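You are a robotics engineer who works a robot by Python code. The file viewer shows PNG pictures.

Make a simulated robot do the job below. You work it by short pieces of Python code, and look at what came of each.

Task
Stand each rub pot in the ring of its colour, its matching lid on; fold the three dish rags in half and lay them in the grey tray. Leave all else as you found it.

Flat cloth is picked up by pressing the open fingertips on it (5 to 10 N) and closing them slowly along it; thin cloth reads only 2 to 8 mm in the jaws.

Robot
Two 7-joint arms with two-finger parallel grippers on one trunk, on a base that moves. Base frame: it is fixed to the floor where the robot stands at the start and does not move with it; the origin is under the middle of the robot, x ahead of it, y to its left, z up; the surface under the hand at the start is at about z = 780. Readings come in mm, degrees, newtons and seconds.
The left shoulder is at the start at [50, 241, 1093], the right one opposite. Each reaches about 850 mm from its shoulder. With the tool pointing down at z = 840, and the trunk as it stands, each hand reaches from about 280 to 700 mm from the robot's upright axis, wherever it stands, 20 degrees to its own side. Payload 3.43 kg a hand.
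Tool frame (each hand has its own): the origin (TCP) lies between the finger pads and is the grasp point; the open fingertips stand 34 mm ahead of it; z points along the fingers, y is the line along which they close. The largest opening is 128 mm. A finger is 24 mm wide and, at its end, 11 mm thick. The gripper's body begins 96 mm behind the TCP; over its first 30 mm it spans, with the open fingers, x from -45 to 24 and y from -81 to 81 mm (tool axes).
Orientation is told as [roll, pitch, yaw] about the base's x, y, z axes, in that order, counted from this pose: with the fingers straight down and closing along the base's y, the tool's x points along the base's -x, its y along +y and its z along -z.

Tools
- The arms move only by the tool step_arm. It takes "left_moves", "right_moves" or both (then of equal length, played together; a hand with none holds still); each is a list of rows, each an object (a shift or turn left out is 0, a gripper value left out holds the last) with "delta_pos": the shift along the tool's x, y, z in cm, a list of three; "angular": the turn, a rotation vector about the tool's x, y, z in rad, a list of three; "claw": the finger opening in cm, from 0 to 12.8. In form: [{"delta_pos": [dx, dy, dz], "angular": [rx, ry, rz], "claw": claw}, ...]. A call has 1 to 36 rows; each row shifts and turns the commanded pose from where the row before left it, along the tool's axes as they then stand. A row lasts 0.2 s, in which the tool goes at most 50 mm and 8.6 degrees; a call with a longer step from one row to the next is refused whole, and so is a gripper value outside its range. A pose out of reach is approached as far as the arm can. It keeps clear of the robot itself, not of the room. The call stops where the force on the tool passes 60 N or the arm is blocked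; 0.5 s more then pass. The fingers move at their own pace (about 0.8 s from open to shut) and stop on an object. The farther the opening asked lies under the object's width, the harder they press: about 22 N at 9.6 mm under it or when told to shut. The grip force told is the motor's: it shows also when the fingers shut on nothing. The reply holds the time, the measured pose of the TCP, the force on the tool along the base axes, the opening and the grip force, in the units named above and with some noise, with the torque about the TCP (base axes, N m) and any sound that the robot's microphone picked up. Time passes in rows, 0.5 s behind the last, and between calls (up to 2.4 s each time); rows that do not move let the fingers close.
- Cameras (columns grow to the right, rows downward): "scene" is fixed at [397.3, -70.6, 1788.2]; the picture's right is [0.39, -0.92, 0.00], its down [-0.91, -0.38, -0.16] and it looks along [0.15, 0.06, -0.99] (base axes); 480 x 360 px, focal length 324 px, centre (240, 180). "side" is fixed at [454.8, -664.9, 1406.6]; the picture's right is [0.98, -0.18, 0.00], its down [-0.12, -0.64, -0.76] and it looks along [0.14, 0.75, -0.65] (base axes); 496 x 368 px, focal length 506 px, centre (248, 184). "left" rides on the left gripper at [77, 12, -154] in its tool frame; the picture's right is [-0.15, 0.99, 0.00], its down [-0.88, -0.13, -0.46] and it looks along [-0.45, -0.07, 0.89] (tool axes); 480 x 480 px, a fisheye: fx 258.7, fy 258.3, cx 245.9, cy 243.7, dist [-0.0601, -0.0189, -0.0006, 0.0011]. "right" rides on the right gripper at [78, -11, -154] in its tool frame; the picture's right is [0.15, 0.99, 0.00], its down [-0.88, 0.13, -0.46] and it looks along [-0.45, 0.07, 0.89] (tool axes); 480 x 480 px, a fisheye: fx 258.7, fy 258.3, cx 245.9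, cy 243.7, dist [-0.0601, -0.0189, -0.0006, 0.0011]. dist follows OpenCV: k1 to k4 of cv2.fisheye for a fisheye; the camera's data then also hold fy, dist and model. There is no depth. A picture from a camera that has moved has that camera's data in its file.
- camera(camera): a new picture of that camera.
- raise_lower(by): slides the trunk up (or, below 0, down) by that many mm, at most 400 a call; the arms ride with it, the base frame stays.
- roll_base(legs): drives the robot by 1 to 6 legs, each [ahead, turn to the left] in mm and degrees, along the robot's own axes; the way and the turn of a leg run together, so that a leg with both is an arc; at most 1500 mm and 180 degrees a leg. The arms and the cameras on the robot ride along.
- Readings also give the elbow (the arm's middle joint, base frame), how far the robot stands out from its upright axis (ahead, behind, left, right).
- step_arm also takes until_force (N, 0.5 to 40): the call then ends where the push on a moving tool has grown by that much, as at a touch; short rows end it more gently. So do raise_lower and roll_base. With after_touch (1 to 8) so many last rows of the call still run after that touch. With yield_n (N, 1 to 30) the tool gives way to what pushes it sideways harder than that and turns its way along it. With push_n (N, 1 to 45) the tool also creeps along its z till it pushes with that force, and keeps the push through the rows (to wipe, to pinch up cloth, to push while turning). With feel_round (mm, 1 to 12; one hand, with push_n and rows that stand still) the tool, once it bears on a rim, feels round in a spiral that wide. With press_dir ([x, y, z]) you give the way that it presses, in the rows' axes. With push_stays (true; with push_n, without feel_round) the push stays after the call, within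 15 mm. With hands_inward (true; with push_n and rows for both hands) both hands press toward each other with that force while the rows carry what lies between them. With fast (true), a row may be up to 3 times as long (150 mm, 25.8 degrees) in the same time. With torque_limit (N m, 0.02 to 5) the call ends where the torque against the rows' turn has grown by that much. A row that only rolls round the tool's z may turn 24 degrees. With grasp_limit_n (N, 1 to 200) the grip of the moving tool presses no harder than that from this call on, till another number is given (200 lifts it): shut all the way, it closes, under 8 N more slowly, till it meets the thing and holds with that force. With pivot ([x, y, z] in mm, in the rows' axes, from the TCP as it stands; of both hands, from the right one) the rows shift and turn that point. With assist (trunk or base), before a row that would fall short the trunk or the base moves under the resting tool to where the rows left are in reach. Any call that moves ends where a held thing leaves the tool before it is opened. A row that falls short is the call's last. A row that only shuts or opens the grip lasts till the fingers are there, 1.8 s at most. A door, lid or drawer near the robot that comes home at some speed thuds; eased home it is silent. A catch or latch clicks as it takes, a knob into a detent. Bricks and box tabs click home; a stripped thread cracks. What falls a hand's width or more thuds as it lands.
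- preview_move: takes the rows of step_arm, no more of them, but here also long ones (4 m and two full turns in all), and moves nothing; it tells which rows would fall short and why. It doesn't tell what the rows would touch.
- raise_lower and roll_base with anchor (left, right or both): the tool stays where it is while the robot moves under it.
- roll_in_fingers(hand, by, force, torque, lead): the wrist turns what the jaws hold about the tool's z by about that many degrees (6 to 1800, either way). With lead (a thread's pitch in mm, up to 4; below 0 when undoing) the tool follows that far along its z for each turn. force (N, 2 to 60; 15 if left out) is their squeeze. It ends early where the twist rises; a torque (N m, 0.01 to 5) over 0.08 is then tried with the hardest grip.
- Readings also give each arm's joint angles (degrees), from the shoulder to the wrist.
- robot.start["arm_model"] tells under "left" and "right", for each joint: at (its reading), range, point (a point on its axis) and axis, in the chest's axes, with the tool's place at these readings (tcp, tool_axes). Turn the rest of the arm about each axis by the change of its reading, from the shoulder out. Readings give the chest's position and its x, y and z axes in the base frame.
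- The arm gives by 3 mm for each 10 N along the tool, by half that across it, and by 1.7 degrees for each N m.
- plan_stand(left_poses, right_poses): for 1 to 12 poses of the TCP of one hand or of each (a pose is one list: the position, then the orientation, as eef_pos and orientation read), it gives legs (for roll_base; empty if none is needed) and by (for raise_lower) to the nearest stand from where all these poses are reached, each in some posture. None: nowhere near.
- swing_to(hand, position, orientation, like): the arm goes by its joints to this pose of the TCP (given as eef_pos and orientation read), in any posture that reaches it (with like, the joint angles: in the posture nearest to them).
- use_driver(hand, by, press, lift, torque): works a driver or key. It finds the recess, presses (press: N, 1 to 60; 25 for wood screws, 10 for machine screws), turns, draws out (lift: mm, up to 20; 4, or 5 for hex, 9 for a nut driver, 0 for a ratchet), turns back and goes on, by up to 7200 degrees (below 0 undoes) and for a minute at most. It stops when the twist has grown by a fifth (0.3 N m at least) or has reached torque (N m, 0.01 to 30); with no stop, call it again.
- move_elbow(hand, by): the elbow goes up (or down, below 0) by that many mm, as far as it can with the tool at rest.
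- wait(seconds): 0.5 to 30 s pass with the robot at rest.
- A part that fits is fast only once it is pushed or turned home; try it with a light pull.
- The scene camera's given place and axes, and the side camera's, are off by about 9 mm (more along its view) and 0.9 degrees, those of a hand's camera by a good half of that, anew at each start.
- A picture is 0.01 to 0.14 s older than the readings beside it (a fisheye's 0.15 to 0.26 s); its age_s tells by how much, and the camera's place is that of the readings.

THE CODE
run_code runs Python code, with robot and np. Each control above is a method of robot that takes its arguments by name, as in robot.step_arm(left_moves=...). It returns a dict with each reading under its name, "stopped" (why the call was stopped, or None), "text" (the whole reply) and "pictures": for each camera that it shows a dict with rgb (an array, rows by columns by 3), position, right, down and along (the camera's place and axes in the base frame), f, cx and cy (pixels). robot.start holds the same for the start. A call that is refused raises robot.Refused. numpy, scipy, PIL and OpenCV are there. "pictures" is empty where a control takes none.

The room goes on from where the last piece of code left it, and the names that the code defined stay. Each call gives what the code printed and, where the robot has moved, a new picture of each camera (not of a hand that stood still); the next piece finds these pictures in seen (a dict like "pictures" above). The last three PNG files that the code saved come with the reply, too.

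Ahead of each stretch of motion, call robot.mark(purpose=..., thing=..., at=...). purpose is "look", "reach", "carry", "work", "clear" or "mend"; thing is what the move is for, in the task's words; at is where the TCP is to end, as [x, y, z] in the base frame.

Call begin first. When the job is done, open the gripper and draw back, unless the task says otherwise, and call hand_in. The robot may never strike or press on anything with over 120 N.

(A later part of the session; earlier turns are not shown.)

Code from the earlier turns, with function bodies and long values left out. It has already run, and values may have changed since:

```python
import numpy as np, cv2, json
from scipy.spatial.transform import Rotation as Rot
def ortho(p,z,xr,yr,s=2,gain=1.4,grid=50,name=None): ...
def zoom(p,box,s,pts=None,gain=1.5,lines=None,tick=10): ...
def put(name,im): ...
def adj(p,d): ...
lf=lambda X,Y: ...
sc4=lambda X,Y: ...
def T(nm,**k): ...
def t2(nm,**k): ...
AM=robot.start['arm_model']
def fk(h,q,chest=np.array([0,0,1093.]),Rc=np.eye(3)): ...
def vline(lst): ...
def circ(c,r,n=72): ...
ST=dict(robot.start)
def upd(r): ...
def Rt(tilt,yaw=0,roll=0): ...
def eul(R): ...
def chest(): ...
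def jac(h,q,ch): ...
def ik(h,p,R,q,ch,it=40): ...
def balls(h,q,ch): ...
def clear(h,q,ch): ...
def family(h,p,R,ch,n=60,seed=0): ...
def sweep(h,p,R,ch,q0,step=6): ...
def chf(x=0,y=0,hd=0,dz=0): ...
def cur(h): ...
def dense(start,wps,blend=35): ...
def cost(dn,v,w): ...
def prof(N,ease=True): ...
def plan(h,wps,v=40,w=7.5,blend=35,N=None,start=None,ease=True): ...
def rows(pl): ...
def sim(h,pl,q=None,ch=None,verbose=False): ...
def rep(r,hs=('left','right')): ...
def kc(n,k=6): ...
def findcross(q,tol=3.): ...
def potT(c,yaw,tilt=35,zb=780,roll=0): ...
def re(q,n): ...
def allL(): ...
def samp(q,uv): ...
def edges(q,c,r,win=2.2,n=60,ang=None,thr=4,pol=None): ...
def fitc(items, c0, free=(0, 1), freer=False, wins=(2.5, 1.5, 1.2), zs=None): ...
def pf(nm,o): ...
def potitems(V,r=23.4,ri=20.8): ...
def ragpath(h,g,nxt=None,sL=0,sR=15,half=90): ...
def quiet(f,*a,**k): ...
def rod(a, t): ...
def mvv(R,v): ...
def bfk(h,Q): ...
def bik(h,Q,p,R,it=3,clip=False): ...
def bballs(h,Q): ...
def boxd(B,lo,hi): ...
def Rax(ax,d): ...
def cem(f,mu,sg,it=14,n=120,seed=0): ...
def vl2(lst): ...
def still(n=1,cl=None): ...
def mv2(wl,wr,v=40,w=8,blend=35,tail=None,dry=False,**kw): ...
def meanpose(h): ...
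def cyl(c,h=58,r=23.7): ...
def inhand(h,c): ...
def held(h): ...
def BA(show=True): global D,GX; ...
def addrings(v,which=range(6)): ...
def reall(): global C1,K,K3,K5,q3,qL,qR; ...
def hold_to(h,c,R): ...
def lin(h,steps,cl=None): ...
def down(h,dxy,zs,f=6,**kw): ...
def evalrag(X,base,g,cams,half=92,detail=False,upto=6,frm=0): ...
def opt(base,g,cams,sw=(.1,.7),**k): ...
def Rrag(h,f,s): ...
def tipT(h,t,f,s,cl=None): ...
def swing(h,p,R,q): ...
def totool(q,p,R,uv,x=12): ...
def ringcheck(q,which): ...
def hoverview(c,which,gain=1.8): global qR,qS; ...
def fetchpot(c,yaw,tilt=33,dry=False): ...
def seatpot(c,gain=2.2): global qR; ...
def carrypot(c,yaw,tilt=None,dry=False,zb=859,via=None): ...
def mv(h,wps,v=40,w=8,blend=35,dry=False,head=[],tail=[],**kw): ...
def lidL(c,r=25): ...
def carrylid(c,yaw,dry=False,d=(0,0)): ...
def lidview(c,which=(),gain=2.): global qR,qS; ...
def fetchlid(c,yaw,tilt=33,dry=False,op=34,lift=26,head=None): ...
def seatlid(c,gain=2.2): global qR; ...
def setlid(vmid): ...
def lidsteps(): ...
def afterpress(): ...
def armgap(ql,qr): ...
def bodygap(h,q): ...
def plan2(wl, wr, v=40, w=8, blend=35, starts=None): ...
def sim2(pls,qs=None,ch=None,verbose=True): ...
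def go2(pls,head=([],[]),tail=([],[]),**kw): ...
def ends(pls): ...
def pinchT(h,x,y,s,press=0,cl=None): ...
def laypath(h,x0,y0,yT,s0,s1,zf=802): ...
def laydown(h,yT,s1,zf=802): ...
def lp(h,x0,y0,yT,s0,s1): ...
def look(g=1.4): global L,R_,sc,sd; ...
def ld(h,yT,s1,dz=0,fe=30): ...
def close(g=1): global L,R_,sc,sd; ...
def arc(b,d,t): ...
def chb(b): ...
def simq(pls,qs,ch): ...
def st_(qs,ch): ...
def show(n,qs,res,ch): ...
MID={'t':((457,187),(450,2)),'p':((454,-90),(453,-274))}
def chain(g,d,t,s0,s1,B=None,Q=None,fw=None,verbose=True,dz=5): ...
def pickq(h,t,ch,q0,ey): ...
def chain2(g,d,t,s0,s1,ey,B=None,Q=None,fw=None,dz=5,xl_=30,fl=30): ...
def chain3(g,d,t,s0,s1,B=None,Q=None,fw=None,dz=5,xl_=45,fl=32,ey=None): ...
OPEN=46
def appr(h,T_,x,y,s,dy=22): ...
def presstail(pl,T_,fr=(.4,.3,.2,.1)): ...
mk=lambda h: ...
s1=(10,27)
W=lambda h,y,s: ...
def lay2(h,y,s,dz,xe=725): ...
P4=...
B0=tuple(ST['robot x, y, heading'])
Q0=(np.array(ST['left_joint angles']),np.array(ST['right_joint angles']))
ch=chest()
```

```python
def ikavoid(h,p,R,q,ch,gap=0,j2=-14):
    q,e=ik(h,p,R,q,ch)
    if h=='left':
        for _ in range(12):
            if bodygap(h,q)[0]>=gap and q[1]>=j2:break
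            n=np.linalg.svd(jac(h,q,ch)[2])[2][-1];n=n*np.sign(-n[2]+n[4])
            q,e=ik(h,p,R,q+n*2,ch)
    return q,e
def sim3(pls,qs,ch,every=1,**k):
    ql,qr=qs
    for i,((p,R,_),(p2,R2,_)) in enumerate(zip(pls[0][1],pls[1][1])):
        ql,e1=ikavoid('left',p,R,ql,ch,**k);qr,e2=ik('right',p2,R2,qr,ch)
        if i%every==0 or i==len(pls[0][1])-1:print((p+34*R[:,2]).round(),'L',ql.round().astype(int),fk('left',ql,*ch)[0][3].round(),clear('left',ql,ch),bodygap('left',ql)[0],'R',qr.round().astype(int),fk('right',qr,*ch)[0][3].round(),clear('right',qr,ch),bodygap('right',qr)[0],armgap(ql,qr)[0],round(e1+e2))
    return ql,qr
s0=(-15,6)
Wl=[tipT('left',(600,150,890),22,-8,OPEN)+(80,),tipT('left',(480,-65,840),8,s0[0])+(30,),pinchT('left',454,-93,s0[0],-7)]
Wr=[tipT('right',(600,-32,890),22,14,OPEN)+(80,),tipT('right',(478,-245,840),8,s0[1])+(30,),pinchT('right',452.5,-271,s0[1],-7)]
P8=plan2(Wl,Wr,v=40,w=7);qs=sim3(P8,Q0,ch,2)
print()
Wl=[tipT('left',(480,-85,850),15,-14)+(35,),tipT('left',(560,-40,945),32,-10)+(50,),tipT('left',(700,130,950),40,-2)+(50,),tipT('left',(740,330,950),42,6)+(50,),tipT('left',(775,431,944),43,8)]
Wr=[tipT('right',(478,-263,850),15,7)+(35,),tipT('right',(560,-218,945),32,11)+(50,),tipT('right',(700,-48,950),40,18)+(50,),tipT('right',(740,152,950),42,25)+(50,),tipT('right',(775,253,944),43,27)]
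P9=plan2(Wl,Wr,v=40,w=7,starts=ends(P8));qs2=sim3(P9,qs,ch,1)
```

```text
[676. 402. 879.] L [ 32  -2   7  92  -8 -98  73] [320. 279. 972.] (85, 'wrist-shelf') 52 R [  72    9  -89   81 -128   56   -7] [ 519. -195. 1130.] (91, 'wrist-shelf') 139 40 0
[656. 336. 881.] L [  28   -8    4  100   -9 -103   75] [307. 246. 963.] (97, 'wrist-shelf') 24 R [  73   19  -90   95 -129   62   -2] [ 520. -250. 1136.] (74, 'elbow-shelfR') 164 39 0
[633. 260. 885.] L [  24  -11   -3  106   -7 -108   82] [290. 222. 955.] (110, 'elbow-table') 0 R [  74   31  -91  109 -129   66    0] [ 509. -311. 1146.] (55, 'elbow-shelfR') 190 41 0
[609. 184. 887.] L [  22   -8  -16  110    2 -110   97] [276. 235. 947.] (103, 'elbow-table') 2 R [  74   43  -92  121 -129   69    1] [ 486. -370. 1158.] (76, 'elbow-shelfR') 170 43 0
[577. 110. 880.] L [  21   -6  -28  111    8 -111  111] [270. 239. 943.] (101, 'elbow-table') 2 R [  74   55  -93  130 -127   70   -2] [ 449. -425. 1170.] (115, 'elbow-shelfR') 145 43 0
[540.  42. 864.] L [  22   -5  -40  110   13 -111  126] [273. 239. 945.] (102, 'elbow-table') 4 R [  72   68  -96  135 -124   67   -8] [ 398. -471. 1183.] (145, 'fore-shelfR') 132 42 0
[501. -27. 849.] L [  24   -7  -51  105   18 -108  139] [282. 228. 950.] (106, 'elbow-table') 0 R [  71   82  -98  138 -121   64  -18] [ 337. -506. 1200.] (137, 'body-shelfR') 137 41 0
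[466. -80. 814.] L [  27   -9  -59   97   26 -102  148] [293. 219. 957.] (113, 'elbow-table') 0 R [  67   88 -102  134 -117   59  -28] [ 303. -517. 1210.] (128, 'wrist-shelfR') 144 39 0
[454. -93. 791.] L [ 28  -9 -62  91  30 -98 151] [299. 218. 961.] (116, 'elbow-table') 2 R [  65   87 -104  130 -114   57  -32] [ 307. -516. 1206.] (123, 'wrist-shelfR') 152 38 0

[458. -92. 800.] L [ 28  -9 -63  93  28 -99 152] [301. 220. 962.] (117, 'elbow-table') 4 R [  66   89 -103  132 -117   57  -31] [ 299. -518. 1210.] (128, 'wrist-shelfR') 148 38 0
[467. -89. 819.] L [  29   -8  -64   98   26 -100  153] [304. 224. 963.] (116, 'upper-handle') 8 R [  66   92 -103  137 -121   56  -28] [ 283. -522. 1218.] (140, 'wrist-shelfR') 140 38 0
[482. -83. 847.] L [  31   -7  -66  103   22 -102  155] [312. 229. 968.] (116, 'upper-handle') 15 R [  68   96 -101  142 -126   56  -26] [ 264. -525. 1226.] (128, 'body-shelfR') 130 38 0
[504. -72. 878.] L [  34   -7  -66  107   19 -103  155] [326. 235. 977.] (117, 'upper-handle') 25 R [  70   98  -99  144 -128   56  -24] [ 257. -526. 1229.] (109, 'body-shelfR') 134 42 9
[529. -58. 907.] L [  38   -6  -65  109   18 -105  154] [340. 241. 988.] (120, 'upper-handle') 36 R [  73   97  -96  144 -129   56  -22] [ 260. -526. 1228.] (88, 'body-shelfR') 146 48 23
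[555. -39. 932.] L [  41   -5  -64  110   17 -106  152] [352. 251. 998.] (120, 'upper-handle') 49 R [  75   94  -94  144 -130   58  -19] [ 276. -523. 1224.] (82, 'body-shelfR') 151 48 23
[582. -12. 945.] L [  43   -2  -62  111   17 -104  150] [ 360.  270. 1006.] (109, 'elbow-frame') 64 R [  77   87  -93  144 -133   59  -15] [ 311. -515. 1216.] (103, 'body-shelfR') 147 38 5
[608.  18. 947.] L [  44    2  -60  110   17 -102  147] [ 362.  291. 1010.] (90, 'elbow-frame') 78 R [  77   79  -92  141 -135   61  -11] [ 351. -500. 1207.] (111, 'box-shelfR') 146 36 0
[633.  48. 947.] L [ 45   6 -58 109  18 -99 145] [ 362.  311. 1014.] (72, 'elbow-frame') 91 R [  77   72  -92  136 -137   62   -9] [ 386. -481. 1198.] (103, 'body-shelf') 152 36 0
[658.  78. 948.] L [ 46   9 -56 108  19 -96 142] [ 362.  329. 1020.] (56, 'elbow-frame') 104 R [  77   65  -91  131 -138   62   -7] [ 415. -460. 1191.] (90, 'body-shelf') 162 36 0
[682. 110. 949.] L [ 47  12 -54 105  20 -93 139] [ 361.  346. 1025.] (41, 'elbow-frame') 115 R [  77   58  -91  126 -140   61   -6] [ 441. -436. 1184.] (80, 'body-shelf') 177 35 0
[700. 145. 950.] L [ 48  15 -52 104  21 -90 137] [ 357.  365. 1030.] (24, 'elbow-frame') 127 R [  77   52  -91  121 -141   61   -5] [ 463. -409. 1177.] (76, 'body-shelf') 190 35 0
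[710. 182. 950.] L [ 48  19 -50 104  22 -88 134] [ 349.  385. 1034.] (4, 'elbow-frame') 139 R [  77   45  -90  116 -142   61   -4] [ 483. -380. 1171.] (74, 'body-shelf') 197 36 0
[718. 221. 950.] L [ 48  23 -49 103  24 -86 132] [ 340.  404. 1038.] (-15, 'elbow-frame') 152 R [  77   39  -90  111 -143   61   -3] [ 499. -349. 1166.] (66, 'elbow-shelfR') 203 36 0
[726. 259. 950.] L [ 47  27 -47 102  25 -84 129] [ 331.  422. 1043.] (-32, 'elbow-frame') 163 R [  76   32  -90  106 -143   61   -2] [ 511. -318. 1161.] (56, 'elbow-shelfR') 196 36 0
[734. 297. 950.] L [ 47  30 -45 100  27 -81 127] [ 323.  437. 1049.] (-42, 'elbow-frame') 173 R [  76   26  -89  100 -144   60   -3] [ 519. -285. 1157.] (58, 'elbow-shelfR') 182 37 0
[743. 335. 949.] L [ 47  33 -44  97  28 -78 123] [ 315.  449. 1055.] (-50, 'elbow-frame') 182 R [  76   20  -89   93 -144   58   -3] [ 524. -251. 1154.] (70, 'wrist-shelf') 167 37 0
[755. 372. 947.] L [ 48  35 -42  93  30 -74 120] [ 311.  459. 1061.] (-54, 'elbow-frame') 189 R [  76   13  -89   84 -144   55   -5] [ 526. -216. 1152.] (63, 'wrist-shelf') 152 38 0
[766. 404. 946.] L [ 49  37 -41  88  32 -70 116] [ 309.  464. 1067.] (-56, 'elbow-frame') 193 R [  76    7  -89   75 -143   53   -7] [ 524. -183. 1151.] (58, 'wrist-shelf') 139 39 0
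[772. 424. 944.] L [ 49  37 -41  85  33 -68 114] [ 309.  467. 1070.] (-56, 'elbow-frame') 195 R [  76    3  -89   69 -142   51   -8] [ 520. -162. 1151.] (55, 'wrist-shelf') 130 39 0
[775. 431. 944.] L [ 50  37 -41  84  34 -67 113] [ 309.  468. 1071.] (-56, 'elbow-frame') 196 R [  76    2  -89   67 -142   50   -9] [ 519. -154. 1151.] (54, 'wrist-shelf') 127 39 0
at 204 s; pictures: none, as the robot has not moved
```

```python
def chain4(d,t,s0,s1=(5,27),verbose=False):
    Bp=arc(B0,-d,t);ch=chb(Bp);(xl,yl),(xr,yr)=MID['p'];a=np.radians(Bp[2])
    W=lambda h,x,y,s:[tipT(h,(x+15,y+15,835),10,s),pinchT(h,x,y+s/5,s,-7)]
    pl=plan2(W('left',xl,yl,s0[0]),W('right',xr,yr,s0[1]),starts=st_(Q0,ch))
    def run(pl,qs,ch):
        ql,qr=qs;o=dict(cl=(999,''),cr=(999,''),jl=99,jr=99,ar=999,e=0);lo,hi=np.array(AM['left']['range']).T
        for (p,R,_),(p2,R2,_) in zip(pl[0][1],pl[1][1]):
            ql,e1=ikavoid('left',p,R,ql,ch,gap=0,j2=-15);qr,e2=ik('right',p2,R2,qr,ch)
            o['cl']=min(o['cl'],clear('left',ql,ch));o['cr']=min(o['cr'],clear('right',qr,ch));o['ar']=min(o['ar'],armgap(ql,qr)[0]);o['e']=max(o['e'],round(e1+e2))
            o['jl']=min(o['jl'],round(min((ql-lo).min(),(hi-ql).min())));o['jr']=min(o['jr'],round(min((qr-lo).min(),(hi-qr).min())))
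        return (ql,qr),o
    qs,res=run(pl,Q0,ch);show('pinch',qs,res,ch)
    Rz=Rot.from_euler('z',Bp[2]+5,degrees=True).as_matrix();cw=lambda v:ch[1]@np.array([v[0],v[1],0.])+[ch[0][0],ch[0][1],v[2]]
    def E(h,v,s):
        R=Rz@Rrag(h,34,s);return (cw(v)-34*R[:,2],R,None)
    pl=plan2([tipT('left',(xl+25,yl+10,850),15,s0[0])+(35,),E('left',(590,240,948),(s0[0]+s1[0])/2)],[tipT('right',(xr+15,yr+12,850),15,s0[1])+(35,),E('right',(603,61,948),(s0[1]+s1[1])/2)],starts=ends(pl));qs,res=run(pl,qs,ch);show('lift ',qs,res,ch)
    Bt=arc(Bp,d,-t);ch=chb(Bt);st=st_(qs,ch);print('   stand',np.round(Bp),'tips',[(p+34*R[:,2]).round() for p,R in st])
    pl=plan2(lay2('left',428,s1[0],8),lay2('right',250,s1[1],8),starts=st);qs,res=run(pl,qs,ch);show('lay  ',qs,res,ch)
for d,t,s0 in((220,-30,(-15,22)),(220,-38,(-15,28)),(250,-30,(-15,28)),(250,-36,(-20,32)),(220,-44,(-20,32))):
    print(d,t,s0);chain4(d,t,s0)
```

```text
220 -30 (-15, 22)
   pinch L [  33  -15   -1   73    2 -100  118] [191. 106. 984.] R [  72    5  -83   18  -79   78 -101] [ 159. -318. 1129.] {'cl': (123, 'box-table'), 'cr': (115, 'box-table'), 'jl': 8, 'jr': 9, 'ar': 41, 'e': 7}
   lift  L [  29    3   -1  108    6 -103   97] [214. 200. 965.] R [  80   21  -89   88 -119   50  -28] [ 128. -397. 1172.] {'cl': (129, 'upper-handle'), 'cr': (123, 'box-table'), 'jl': 9, 'jr': 20, 'ar': 72, 'e': 0}
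   stand [-81.  31. -20.] tips [array([675., 351., 948.]), array([719., 177., 948.])]
   lay   L [ 35  10  -3  73  10 -81  80] [321. 346. 985.] R [  67   -1  -91   56 -127   44  -17] [ 502. -140. 1102.] {'cl': (24, 'elbow-frame'), 'cr': (32, 'wrist-shelf'), 'jl': 15, 'jr': 18, 'ar': 47, 'e': 0}
220 -38 (-15, 28)
   pinch L [  29  -14    7   82   -2 -103  117] [190.  95. 970.] R [  71    0  -79   19  -78   81 -105] [ 121. -312. 1125.] {'cl': (123, 'box-table'), 'cr': (114, 'box-table'), 'jl': 9, 'jr': 8, 'ar': 41, 'e': 53}
   lift  L [  29    1    1  108    4 -103   94] [233. 162. 964.] R [  78   22  -88   88 -117   47  -31] [  62. -412. 1165.] {'cl': (131, 'body-table'), 'cr': (120, 'box-table'), 'jl': 9, 'jr': 17, 'ar': 83, 'e': 43}
   stand [-78.  46. -28.] tips [array([675., 351., 948.]), array([719., 177., 948.])]
   lay   L [ 35   9   0  73   8 -81  79] [323. 339. 984.] R [  66   -1  -90   56 -128   44  -18] [ 501. -140. 1101.] {'cl': (32, 'elbow-frame'), 'cr': (30, 'wrist-shelf'), 'jl': 14, 'jr': 18, 'ar': 47, 'e': 0}
250 -30 (-15, 28)
   pinch L [ 39 -14   2  64   1 -97 117] [ 185.  102. 1003.] R [  72   -2  -78    2  -76   82 -112] [ 142. -282. 1134.] {'cl': (123, 'box-table'), 'cr': (112, 'box-table'), 'jl': 8, 'jr': 0, 'ar': 42, 'e': 50}
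   lift  L [  29    2    0  108    4 -103   95] [181. 194. 964.] R [ 113  -23  -82    2  -79   98 -172] [ 141. -166. 1334.] {'cl': (131, 'body-table'), 'cr': (118, 'box-table'), 'jl': 9, 'jr': 0, 'ar': -19, 'e': 341}
   stand [-111.   34.  -20.] tips [array([675., 351., 948.]), array([ 712.,  182., 1180.])]
   lay   L [ 35   9  -1  73   9 -81  79] [322. 340. 984.] R [ 161  -23  -61    2  -57  115 -172] [ 285.  -67. 1491.] {'cl': (31, 'elbow-frame'), 'cr': (-56, 'wrist-shelf'), 'jl': 13, 'jr': 0, 'ar': 83, 'e': 950}
250 -36 (-20, 32)
   pinch L [ 34 -15  13  74  -1 -98 112] [176.  94. 985.] R [  72   -6  -76    2  -76   85 -114] [ 117. -276. 1135.] {'cl': (116, 'box-table'), 'cr': (113, 'box-table'), 'jl': 8, 'jr': 0, 'ar': 43, 'e': 83}
   lift  L [  29   -2    5  108    4 -103   90] [193. 161. 964.] R [ 113  -23  -79    2  -79   93 -172] [ 120. -178. 1338.] {'cl': (126, 'box-table'), 'cr': (118, 'box-table'), 'jl': 8, 'jr': 0, 'ar': 48, 'e': 461}
   stand [-108.   47.  -26.] tips [array([675., 351., 948.]), array([ 724.,  210., 1197.])]
   lay   L [ 35   7   3  73   6 -81  76] [326. 328. 983.] R [ 118  -23  -55    2  -52   90 -172] [ 441.  -40. 1365.] {'cl': (43, 'elbow-frame'), 'cr': (-56, 'wrist-shelf'), 'jl': 12, 'jr': 0, 'ar': 93, 'e': 972}
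220 -44 (-20, 32)
   pinch L [  24  -10   12   91    4 -103  117] [190. 107. 952.] R [  70   -3  -77   19  -79   84 -107] [  95. -302. 1122.] {'cl': (116, 'box-table'), 'cr': (114, 'box-table'), 'jl': 10, 'jr': 8, 'ar': 41, 'e': 86}
   lift  L [  29    3    1  108    8 -102   95] [252. 151. 964.] R [  76   23  -85   87 -116   46  -35] [  11. -415. 1154.] {'cl': (124, 'elbow-table'), 'cr': (119, 'box-table'), 'jl': 12, 'jr': 17, 'ar': 99, 'e': 77}
   stand [-74.  57. -34.] tips [array([675., 351., 948.]), array([719., 177., 948.])]
   lay   L [ 35  10  -2  73  10 -81  80] [321. 345. 985.] R [  65   -1  -87   56 -129   45  -19] [ 499. -140. 1095.] {'cl': (26, 'elbow-frame'), 'cr': (30, 'wrist-shelf'), 'jl': 15, 'jr': 18, 'ar': 47, 'e': 0}
at 204 s; pictures: none, as the robot has not moved
```

```python
def run(pl,qs,ch,gap=0,j2=-15):
    ql,qr=qs;o=dict(cl=(999,''),cr=(999,''),jl=99,jr=99,ar=999,e=0);lo,hi=np.array(AM['left']['range']).T
    for (p,R,_),(p2,R2,_) in zip(pl[0][1],pl[1][1]):
        ql,e1=ikavoid('left',p,R,ql,ch,gap=gap,j2=j2);qr,e2=ik('right',p2,R2,qr,ch)
        o['cl']=min(o['cl'],clear('left',ql,ch));o['cr']=min(o['cr'],clear('right',qr,ch));o['ar']=min(o['ar'],armgap(ql,qr)[0]);o['e']=max(o['e'],round(e1+e2))
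        o['jl']=min(o['jl'],round(min((ql-lo).min(),(hi-ql).min())));o['jr']=min(o['jr'],round(min((qr-lo).min(),(hi-qr).min())))
    return (ql,qr),o
def liftP(ch,hd,s0,s1,starts=None,pl_=(585,235),pr_=(592,56)):
    (xl,yl),(xr,yr)=MID['p'];Rz=Rot.from_euler('z',hd+3,degrees=True).as_matrix();cw=lambda v:ch[1]@np.array([v[0],v[1],0.])+[ch[0][0],ch[0][1],v[2]]
    def E(h,v,s):
        R=Rz@Rrag(h,35,s);return (cw(v)-34*R[:,2],R,None)
    return plan2([tipT('left',(xl+25,yl+10,850),15,s0[0])+(35,),E('left',pl_+(948,),(s0[0]+s1[0])/2)],[tipT('right',(xr+17,yr+12,850),15,s0[1])+(35,),E('right',pr_+(948,),(s0[1]+s1[1])/2)],starts=starts,v=26,w=6)
def chain5(d,t,s0,s1,legs,yT=424,gap=0):
    Bp=arc(B0,-d,t);ch=chb(Bp);(xl,yl),(xr,yr)=MID['p']
    W=lambda h,x,y,s:[tipT(h,(x+15,y+15,835),10,s),pinchT(h,x,y+s/5,s,-7)]
    pl=plan2(W('left',xl,yl,s0[0]),W('right',xr,yr,s0[1]),starts=st_(Q0,ch));print('   tips after roll',[(p+34*R[:,2]).round() for p,R in st_(Q0,ch)])
    qs,res=run(pl,Q0,ch,gap);show('pinch',qs,res,ch)
    pl=liftP(ch,Bp[2],s0,s1,ends(pl));qs,res=run(pl,qs,ch,gap);show('lift ',qs,res,ch)
    Bt=Bp;cm=[]
    for l in legs:
        for k in range(5):
            Bt=arc(Bt,l[0]/5,l[1]/5);cm.append(min(clear('left',qs[0],chb(Bt)),clear('right',qs[1],chb(Bt))))
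    ch=chb(Bt);st=st_(qs,ch);print('   stands',np.round(Bp),np.round(Bt),'tips',[(p+34*R[:,2]).round() for p,R in st],min(cm))
    pl=plan2(lay2('left',yT,s1[0],8),lay2('right',yT-178,s1[1],8),starts=st);qs,res=run(pl,qs,ch,gap);show('lay  ',qs,res,ch)
for d,t,s0,s1,legs,gap in((200,-28,(-10,10),(5,24),[[70,2],[128,28]],0),(200,-28,(-10,10),(5,24),[[70,2],[128,28]],15),(210,-24,(-10,10),(5,24),[[90,0],[117,26]],0),(215,-20,(-10,10),(5,24),[[110,0],[104,22]],0),(215,-20,(-10,10),(5,24),[[110,0],[104,22]],15)):
    print(d,t,s0,gap);chain5(d,t,s0,s1,legs,gap=gap)
```

```text
200 -28 (-10, 10) 0
   tips after roll [array([611., 125., 878.]), array([525., -37., 877.])]
   pinch L [  33  -15   -9   73    1 -102  123] [205. 107. 984.] R [ 73  16 -90  47 -89  73 -78] [ 167. -370. 1134.] {'cl': (126, 'body-table'), 'cr': (120, 'wrist-shelfR'), 'jl': 8, 'jr': 31, 'ar': 30, 'e': 0}
   lift  L [  28    7   -5  110    7 -102  100] [227. 222. 963.] R [  81   17  -90   91 -128   61  -16] [ 172. -380. 1176.] {'cl': (114, 'elbow-handle'), 'cr': (125, 'wrist-shelfR'), 'jl': 8, 'jr': 36, 'ar': 34, 'e': 0}
   stands [-62.  26. -18.] [132.   1.  12.] tips [array([655., 353., 948.]), array([699., 179., 948.])] (53, 'elbow-frame')
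   lay   L [ 38  11  -8  68  13 -79  82] [317. 348. 997.] R [  67   -2  -90   54 -129   47  -16] [ 503. -133. 1105.] {'cl': (22, 'elbow-frame'), 'cr': (50, 'wrist-shelf'), 'jl': 15, 'jr': 17, 'ar': 34, 'e': 0}
200 -28 (-10, 10) 15
   tips after roll [array([611., 125., 878.]), array([525., -37., 877.])]
   pinch L [  33  -13  -12   73    4 -102  126] [211. 116. 983.] R [ 73  16 -90  47 -89  73 -78] [ 167. -370. 1134.] {'cl': (126, 'body-table'), 'cr': (120, 'wrist-shelfR'), 'jl': 10, 'jr': 31, 'ar': 30, 'e': 0}
   lift  L [  29   10   -8  110   10 -102  104] [232. 238. 966.] R [  81   17  -90   91 -128   61  -16] [ 172. -380. 1176.] {'cl': (100, 'elbow-handle'), 'cr': (125, 'wrist-shelfR'), 'jl': 10, 'jr': 36, 'ar': 34, 'e': 0}
   stands [-62.  26. -18.] [132.   1.  12.] tips [array([655., 353., 948.]), array([699., 179., 948.])] (36, 'elbow-frame')
   lay   L [ 38  14 -11  68  16 -78  84] [ 315.  357. 1000.] R [  67   -2  -90   54 -129   47  -16] [ 503. -133. 1105.] {'cl': (10, 'elbow-frame'), 'cr': (50, 'wrist-shelf'), 'jl': 16, 'jr': 17, 'ar': 34, 'e': 0}
210 -24 (-10, 10) 0
   tips after roll [array([592., 165., 878.]), array([517.,  -2., 877.])]
   pinch L [ 37 -14 -14  65   6 -99 124] [206. 115. 999.] R [ 72  21 -89  51 -89  73 -76] [ 170. -383. 1135.] {'cl': (126, 'body-table'), 'cr': (120, 'wrist-shelfR'), 'jl': 8, 'jr': 31, 'ar': 32, 'e': 0}
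   lift  L [  29   10   -8  110   10 -102  104] [207. 253. 966.] R [  81   17  -90   91 -128   61  -16] [ 189. -369. 1175.] {'cl': (79, 'elbow-handle'), 'cr': (125, 'wrist-shelfR'), 'jl': 9, 'jr': 36, 'ar': 34, 'e': 0}
   stands [-73.  20. -14.] [131.  -4.  12.] tips [array([654., 347., 948.]), array([698., 174., 948.])] (40, 'elbow-frame')
   lay   L [ 39  14 -11  67  17 -77  84] [ 315.  355. 1002.] R [  67   -4  -89   52 -129   47  -17] [ 499. -132. 1105.] {'cl': (12, 'elbow-frame'), 'cr': (50, 'wrist-shelf'), 'jl': 16, 'jr': 16, 'ar': 34, 'e': 0}
215 -20 (-10, 10) 0
   tips after roll [array([574., 204., 878.]), array([512.,  32., 877.])]
   pinch L [ 42 -15 -19  58  10 -96 125] [ 207.  121. 1014.] R [ 72  27 -90  57 -89  72 -72] [ 176. -401. 1137.] {'cl': (126, 'body-table'), 'cr': (120, 'wrist-shelfR'), 'jl': 8, 'jr': 32, 'ar': 33, 'e': 0}
   lift  L [  29   14  -11  110   14 -101  108] [188. 283. 971.] R [  80   17  -89   91 -128   61  -16] [ 210. -357. 1174.] {'cl': (47, 'elbow-handle'), 'cr': (125, 'wrist-shelfR'), 'jl': 9, 'jr': 36, 'ar': 34, 'e': 0}
   stands [-78.  12. -10.] [133.  -5.  12.] tips [array([657., 347., 948.]), array([701., 173., 948.])] (22, 'elbow-frame')
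   lay   L [ 39  17 -15  68  20 -77  86] [ 313.  366. 1004.] R [  67   -4  -89   53 -129   48  -16] [ 502. -133. 1104.] {'cl': (-2, 'elbow-frame'), 'cr': (50, 'wrist-shelf'), 'jl': 16, 'jr': 16, 'ar': 34, 'e': 0}
215 -20 (-10, 10) 15
   tips after roll [array([574., 204., 878.]), array([512.,  32., 877.])]
   pinch L [ 42 -15 -19  58  10 -96 125] [ 207.  121. 1014.] R [ 72  27 -90  57 -89  72 -72] [ 176. -401. 1137.] {'cl': (126, 'body-table'), 'cr': (120, 'wrist-shelfR'), 'jl': 8, 'jr': 32, 'ar': 33, 'e': 0}
   lift  L [  29   14  -11  110   14 -101  108] [188. 283. 971.] R [  80   17  -89   91 -128   61  -16] [ 210. -357. 1174.] {'cl': (48, 'elbow-handle'), 'cr': (125, 'wrist-shelfR'), 'jl': 9, 'jr': 36, 'ar': 34, 'e': 0}
   stands [-78.  12. -10.] [133.  -5.  12.] tips [array([657., 347., 948.]), array([701., 173., 948.])] (22, 'elbow-frame')
   lay   L [ 39  17 -15  68  20 -77  86] [ 313.  366. 1004.] R [  67   -4  -89   53 -129   48  -16] [ 502. -133. 1104.] {'cl': (-2, 'elbow-frame'), 'cr': (50, 'wrist-shelf'), 'jl': 16, 'jr': 16, 'ar': 34, 'e': 0}
at 204 s; pictures: none, as the robot has not moved
```

```python
for d,t,s0,s1,legs,gap in((200,-30,(-10,10),(8,26),[[125,0],[78,32]],0),(200,-30,(-10,10),(8,26),[[125,0],[78,32]],15),(200,-30,(-10,10),(8,26),[[160,0],[46,33]],8),(205,-32,(-12,8),(8,26),[[160,0],[52,35]],8)):
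    print(d,t,s0,gap);chain5(d,t,s0,s1,legs,gap=gap,yT=422)
```

```text
200 -30 (-10, 10) 0
   tips after roll [array([615., 105., 878.]), array([523., -54., 877.])]
   pinch L [  32  -15   -6   75   -1 -103  123] [204. 104. 980.] R [ 73  12 -89  42 -89  74 -81] [ 165. -355. 1134.] {'cl': (126, 'body-table'), 'cr': (120, 'wrist-shelfR'), 'jl': 8, 'jr': 31, 'ar': 29, 'e': 0}
   lift  L [  28    5   -6  110    4 -103  100] [232. 209. 963.] R [  81   18  -90   92 -128   60  -16] [ 156. -387. 1175.] {'cl': (125, 'upper-handle'), 'cr': (125, 'wrist-shelfR'), 'jl': 9, 'jr': 36, 'ar': 32, 'e': 0}
   stands [-61.  30. -20.] [133. -18.  12.] tips [array([656., 333., 948.]), array([700., 159., 948.])] (57, 'wrist-shelf')
   lay   L [ 38  12  -7  68  10 -78  82] [318. 329. 997.] R [  67   -5  -89   51 -128   45  -18] [ 499. -141. 1104.] {'cl': (40, 'elbow-frame'), 'cr': (49, 'body-back'), 'jl': 15, 'jr': 14, 'ar': 32, 'e': 0}
200 -30 (-10, 10) 15
   tips after roll [array([615., 105., 878.]), array([523., -54., 877.])]
   pinch L [  32  -12  -10   75    4 -103  126] [213. 117. 978.] R [ 73  12 -89  42 -89  74 -81] [ 165. -355. 1134.] {'cl': (126, 'body-table'), 'cr': (120, 'wrist-shelfR'), 'jl': 9, 'jr': 31, 'ar': 29, 'e': 0}
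   lift  L [  29   10   -9  110    8 -102  104] [241. 229. 966.] R [  81   18  -90   92 -128   60  -16] [ 156. -387. 1175.] {'cl': (111, 'elbow-handle'), 'cr': (125, 'wrist-shelfR'), 'jl': 10, 'jr': 36, 'ar': 32, 'e': 0}
   stands [-61.  30. -20.] [133. -18.  12.] tips [array([656., 333., 948.]), array([700., 159., 948.])] (57, 'elbow-frame')
   lay   L [ 39  14 -12  68  14 -77  85] [ 315.  342. 1001.] R [  67   -5  -89   51 -128   45  -18] [ 499. -141. 1104.] {'cl': (26, 'elbow-frame'), 'cr': (49, 'body-back'), 'jl': 15, 'jr': 14, 'ar': 32, 'e': 0}
200 -30 (-10, 10) 8
   tips after roll [array([615., 105., 878.]), array([523., -54., 877.])]
   pinch L [  32  -14   -7   75    1 -103  123] [206. 107. 979.] R [ 73  12 -89  42 -89  74 -81] [ 165. -355. 1134.] {'cl': (126, 'body-table'), 'cr': (120, 'wrist-shelfR'), 'jl': 9, 'jr': 31, 'ar': 29, 'e': 0}
   lift  L [  29    8   -7  110    6 -102  102] [237. 219. 964.] R [  81   18  -90   92 -128   60  -16] [ 156. -387. 1175.] {'cl': (119, 'upper-handle'), 'cr': (125, 'wrist-shelfR'), 'jl': 9, 'jr': 36, 'ar': 32, 'e': 0}
   stands [-61.  30. -20.] [134. -28.  13.] tips [array([651., 333., 948.]), array([698., 160., 948.])] (56, 'wrist-shelf')
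   lay   L [ 40  13 -10  65  13 -77  82] [ 317.  329. 1003.] R [  67   -5  -89   50 -128   45  -17] [ 502. -142. 1104.] {'cl': (40, 'elbow-frame'), 'cr': (48, 'body-back'), 'jl': 15, 'jr': 14, 'ar': 32, 'e': 0}
205 -32 (-12, 8) 8
   tips after roll [array([613.,  85., 878.]), array([516., -70., 877.])]
   pinch L [  31  -12   -5   77    2 -103  123] [204. 111. 974.] R [ 73   5 -90  34 -90  74 -84] [ 163. -328. 1135.] {'cl': (125, 'body-table'), 'cr': (121, 'wrist-shelfR'), 'jl': 9, 'jr': 28, 'ar': 28, 'e': 0}
   lift  L [  28    7   -6  110    6 -102  100] [236. 208. 963.] R [  81   17  -91   91 -128   60  -15] [ 140. -388. 1179.] {'cl': (126, 'upper-handle'), 'cr': (126, 'wrist-shelfR'), 'jl': 11, 'jr': 31, 'ar': 32, 'e': 0}
   stands [-66.  34. -22.] [134. -30.  13.] tips [array([651., 330., 948.]), array([698., 157., 948.])] (58, 'wrist-shelf')
   lay   L [ 40  12  -8  65  12 -77  81] [ 318.  324. 1003.] R [  67   -6  -90   49 -127   44  -17] [ 500. -141. 1105.] {'cl': (43, 'wrist-shelf'), 'cr': (48, 'body-back'), 'jl': 15, 'jr': 13, 'ar': 32, 'e': 0}
at 204 s; pictures: none, as the robot has not moved
```

```python
robot.mark(purpose='reach',thing='purple dish rag',at=[454,-87,816])
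r=rep(robot.roll_base(legs=[[-200,-30]]));print(r['robot x, y, heading'])
for h in('left','right'):
    p,R=cur(h);print(h,(p+34*R[:,2]).round(1))
sc=kc('scene',8);sd=kc('side',8);L=kc('left',4);R_=kc('right',4)
put('a.png',np.hstack([ortho(q,781,(300,620),(-340,-20),2.8,1.6,50) for q in(sc,sd)]))
put('b.png',np.hstack([zoom(sd,(245,45,365,145),8,gain=1.9),zoom(sc,(105,20,235,130),800/110,gain=1.9)[:800]]))
```

```text
t 206.0 stopped None chest [-63.0, 27.7, 1224.7]
  left [597.5, 107.5, 908.1] [-24.4, -8.9, 64.4] F [-0.5, 1.2, -0.7] gap 22.4 0.0 q [32.7, -1.4, 7.5, 90.6, -8.0, -97.0, 72.6] el [237.0, 171.0, 975.0] (139, 'elbow-table')
  right [504.0, -60.4, 905.1] [26.4, 24.7, -107.9] F [-1.9, -0.3, 0.1] gap 22.4 0.0 q [71.9, 6.9, -88.7, 77.1, -127.5, 54.8, -7.9] el [174.0, -332.0, 1129.0] (165, 'body-table')
[-61.3, 27.4, -19.7]
left [612.2 105.8 877.5]
right [522.3 -52.9 877.4]
at 206 s; pictures: scene, right, left, side, a.png, b.png
```

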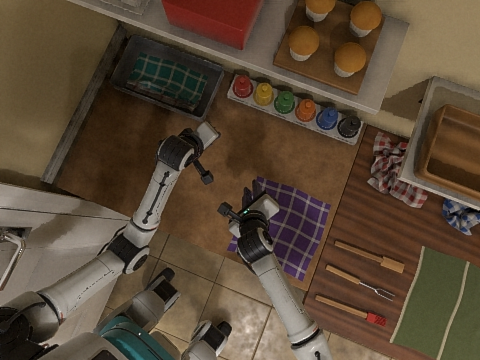

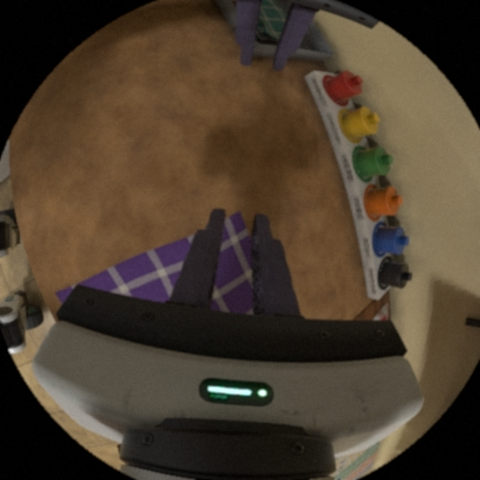

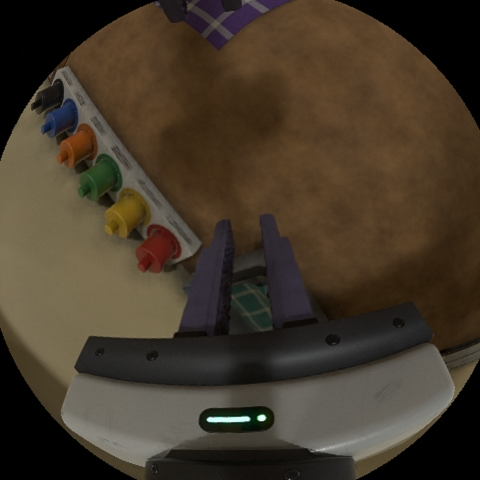

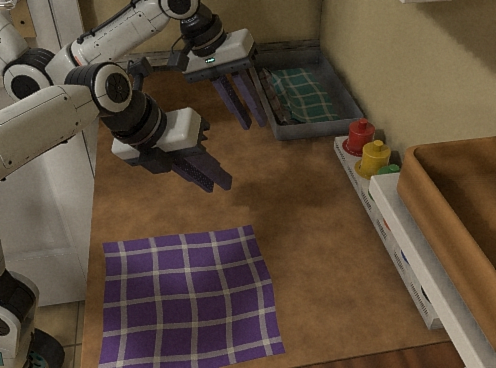

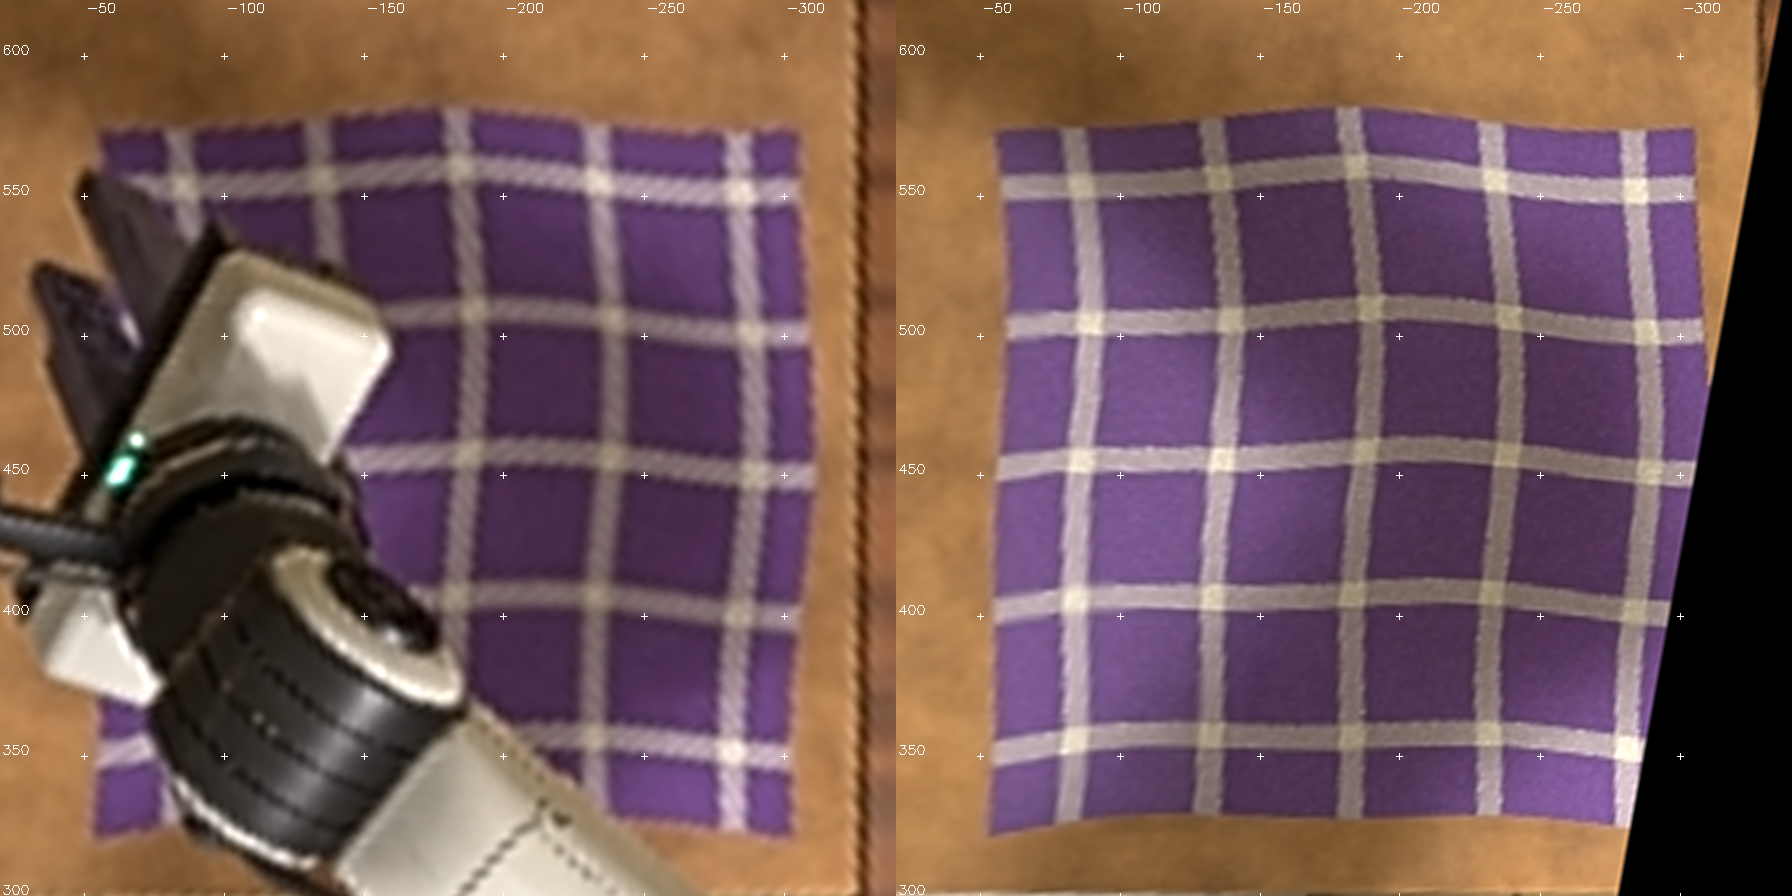

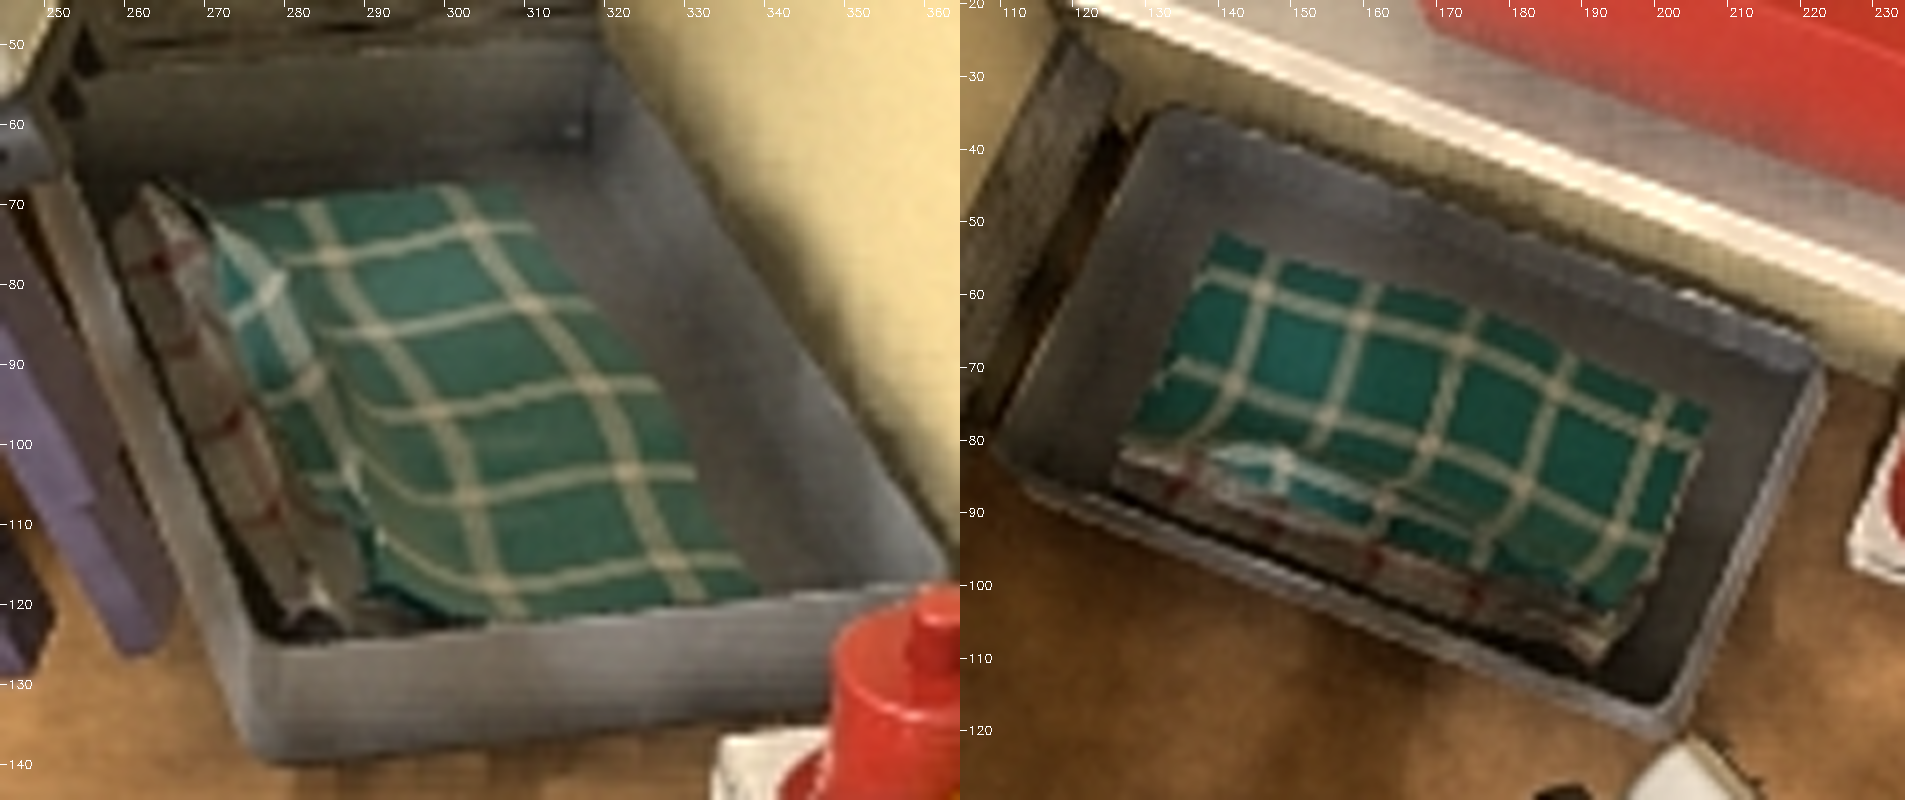

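```python
s0=(-10,10);OPEN=43
TL=pinchT('left',453.5,-95,s0[0],3.0);TR=pinchT('right',453,-273,s0[1],3.3)
P8=plan2([tipT('left',(472,-72,830),8,s0[0],OPEN)+(30,),pinchT('left',453.5,-95,s0[0],-7)],[tipT('right',(461,-249,830),8,s0[1],OPEN)+(30,),pinchT('right',453,-273,s0[1],-7)],v=30,w=5.5)
qs=sim3(P8,(ST['left_joint angles'],ST['right_joint angles']),chest())
pv=robot.preview_move(left_moves=rows(P8[0])+presstail(P8[0],TL),right_moves=rows(P8[1])+presstail(P8[1],TR));print(pv['text'])
```

```text
[606.  98. 875.] L [ 33  -2   7  91  -9 -98  74] [235. 165. 974.] (140, 'elbow-table') 53 R [  72    8  -89   77 -125   55  -11] [ 173. -337. 1130.] (164, 'body-table') 137 38 0
[593.  82. 871.] L [ 32  -5   7  91 -10 -99  77] [230. 154. 974.] (142, 'elbow-table') 45 R [  73   10  -89   77 -121   55  -16] [ 169. -348. 1133.] (164, 'body-table') 142 35 0
[576.  60. 865.] L [  32   -8    6   91  -12 -101   82] [222. 139. 975.] (145, 'elbow-table') 34 R [  73   13  -89   76 -116   56  -24] [ 163. -361. 1137.] (163, 'body-table') 148 32 0
[558.  38. 859.] L [  32  -11    6   91  -14 -102   86] [213. 124. 976.] (149, 'elbow-table') 23 R [  74   15  -89   75 -110   57  -32] [ 158. -371. 1140.] (162, 'body-table') 154 30 0
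[541.  16. 853.] L [  31  -14    6   90  -16 -103   90] [204. 110. 978.] (155, 'elbow-table') 13 R [  74   16  -89   73 -106   59  -40] [ 154. -379. 1143.] (162, 'body-table') 158 28 0
[523.  -6. 847.] L [  31  -13    2   89  -12 -104   98] [202. 113. 975.] (153, 'elbow-table') 12 R [  75   18  -89   71 -102   61  -48] [ 150. -386. 1145.] (161, 'body-table') 162 28 0
[506. -28. 841.] L [  30  -14   -1   88  -10 -105  105] [199. 111. 974.] (154, 'elbow-table') 9 R [ 75  19 -89  69 -99  64 -55] [ 148. -390. 1146.] (155, 'body-shelfR') 164 29 0
[489. -51. 835.] L [  30  -13   -5   87   -6 -106  113] [198. 113. 973.] (153, 'elbow-table') 9 R [ 75  19 -89  66 -96  66 -62] [ 146. -393. 1148.] (148, 'body-shelfR') 166 30 0
[472. -71. 824.] L [  30  -13   -7   85   -3 -105  120] [199. 112. 974.] (152, 'body-table') 9 R [ 75  19 -89  60 -94  69 -70] [ 148. -389. 1146.] (144, 'wrist-shelfR') 163 32 0
[461. -86. 806.] L [  31  -14   -7   80   -1 -104  122] [201. 107. 977.] (139, 'body-table') 10 R [ 74  16 -89  51 -91  72 -76] [ 155. -376. 1140.] (130, 'wrist-shelfR') 156 33 0
[456. -92. 794.] L [  32  -14   -8   76    1 -103  123] [205. 107. 980.] (129, 'body-table') 13 R [ 73  13 -89  44 -90  73 -80] [ 162. -362. 1135.] (121, 'wrist-shelfR') 149 34 0
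[454. -95. 790.] L [  32  -14   -8   74    1 -103  124] [206. 105. 981.] (126, 'body-table') 14 R [ 73  12 -89  41 -89  74 -82] [ 165. -355. 1133.] (119, 'wrist-shelfR') 145 34 0
every row is in reach
at 206 s; pictures: scene, side
```

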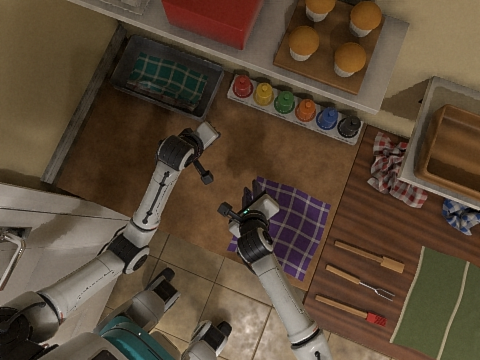

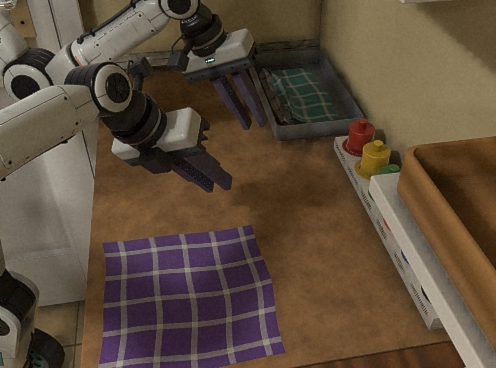

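```python
robot.mark(purpose='reach',thing='purple dish rag',at=[float(v) for v in TL[0]])
r=go2(P8,tail=(presstail(P8[0],TL),presstail(P8[1],TR)))
for h,t in(('left',TL),('right',TR)):print(h,'cmd-meas',(t[0]-cur(h)[0]).round(1))
```

```text
t 210.1 stopped None chest [-64.7, 28.2, 1224.4]
  left [452.2, -89.3, 816.5] [-0.1, 9.9, 90.0] F [-1.3, 2.0, 6.2] gap 43.2 0.1 q [32.5, -10.9, -11.7, 73.3, 5.4, -101.4, 126.7] el [212.0, 118.0, 979.0] (119, 'body-table')
  right [452.4, -278.7, 816.5] [0.1, 10.0, -89.9] F [0.1, 1.0, 6.3] gap 42.5 0.0 q [71.8, 10.8, -88.2, 39.5, -90.0, 73.6, -82.8] el [164.0, -351.0, 1129.0] (119, 'body-table')
  NOTE ["left joints allow a turn about the tool's z of: [330.0, -40.0]", "right joints allow a turn about the tool's z of: [250.0, -90.0]"]
   left tip [452.3 -95.1 783. ] err [-1.3 -0.2 -6.9]
   right tip [ 452.4 -272.8  783. ] err [-0.6  0.2 -6.9]
left cmd-meas [ 1.3  0.2 -3.1]
right cmd-meas [ 0.6 -0.2 -3.4]
at 210 s; pictures: scene, right, left, side
```

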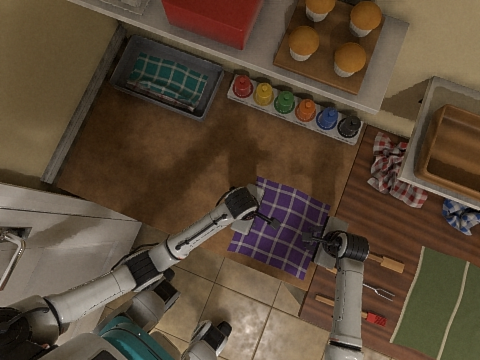

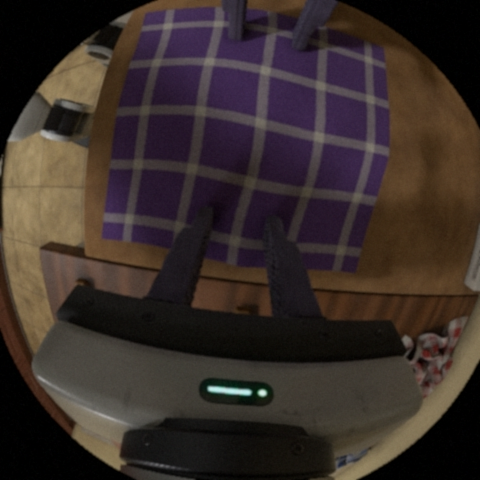

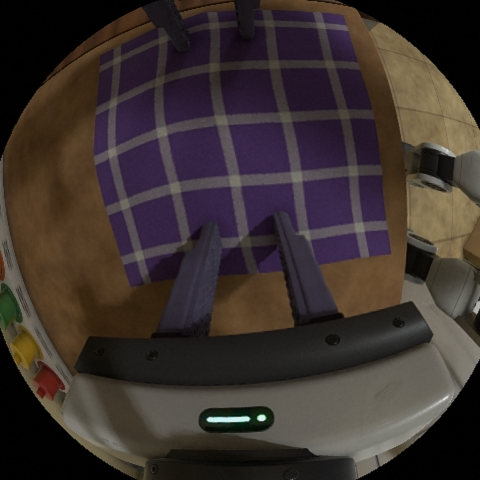

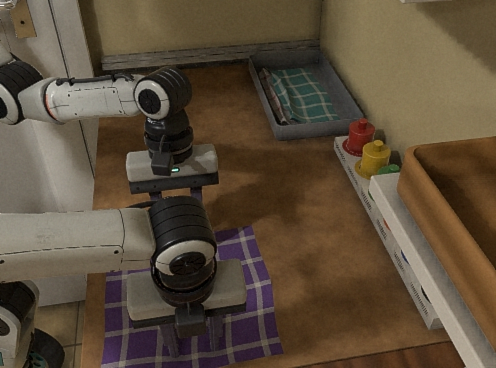

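```python
robot.mark(purpose='work',thing='purple dish rag',at=[float(v) for v in TL[0]])
seq=[38,33,28,23,18,13,0]
mk=lambda h:[x for c in seq for x in lin(h,[(.12,0,0)],c)]+still(4)
r=rep(robot.step_arm(left_moves=mk('left'),right_moves=mk('right')))
TL=(TL[0]+[.84,0,0],)+TL[1:];TR=(TR[0]+[.84,0,0],)+TR[1:]
for h,t in(('left',TL),('right',TR)):print(h,'cmd-meas',(t[0]-cur(h)[0]).round(1))
L=kc('left',3);R_=kc('right',3)
put('b.png',cv2.resize(np.hstack([np.clip(L['rgb']*1.9,0,255).astype(np.uint8),np.clip(R_['rgb']*1.9,0,255).astype(np.uint8)]),None,fx=1.8,fy=1.8,interpolation=cv2.INTER_CUBIC))
```

```text
t 214.3 stopped None chest [-64.8, 28.1, 1224.4]
  left [452.7, -89.5, 816.5] [0.0, 10.2, 89.9] F [-2.2, -0.3, 5.4] gap 2.0 22.4 q [32.5, -10.9, -11.5, 73.2, 5.6, -101.2, 126.5] el [212.0, 118.0, 979.0] (119, 'body-table')
  right [453.2, -278.3, 816.5] [0.4, 9.8, -90.1] F [0.7, 0.9, 5.7] gap 2.0 21.8 q [71.8, 10.9, -88.3, 39.9, -90.2, 73.3, -82.3] el [164.0, -352.0, 1129.0] (119, 'body-table')
  NOTE ["left joints allow a turn about the tool's z of: [330.0, -40.0]", "right joints allow a turn about the tool's z of: [250.0, -90.0]"]
left cmd-meas [ 1.6  0.4 -3.1]
right cmd-meas [ 0.6 -0.6 -3.4]
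at 214 s; pictures: scene, right, left, side, b.png
```

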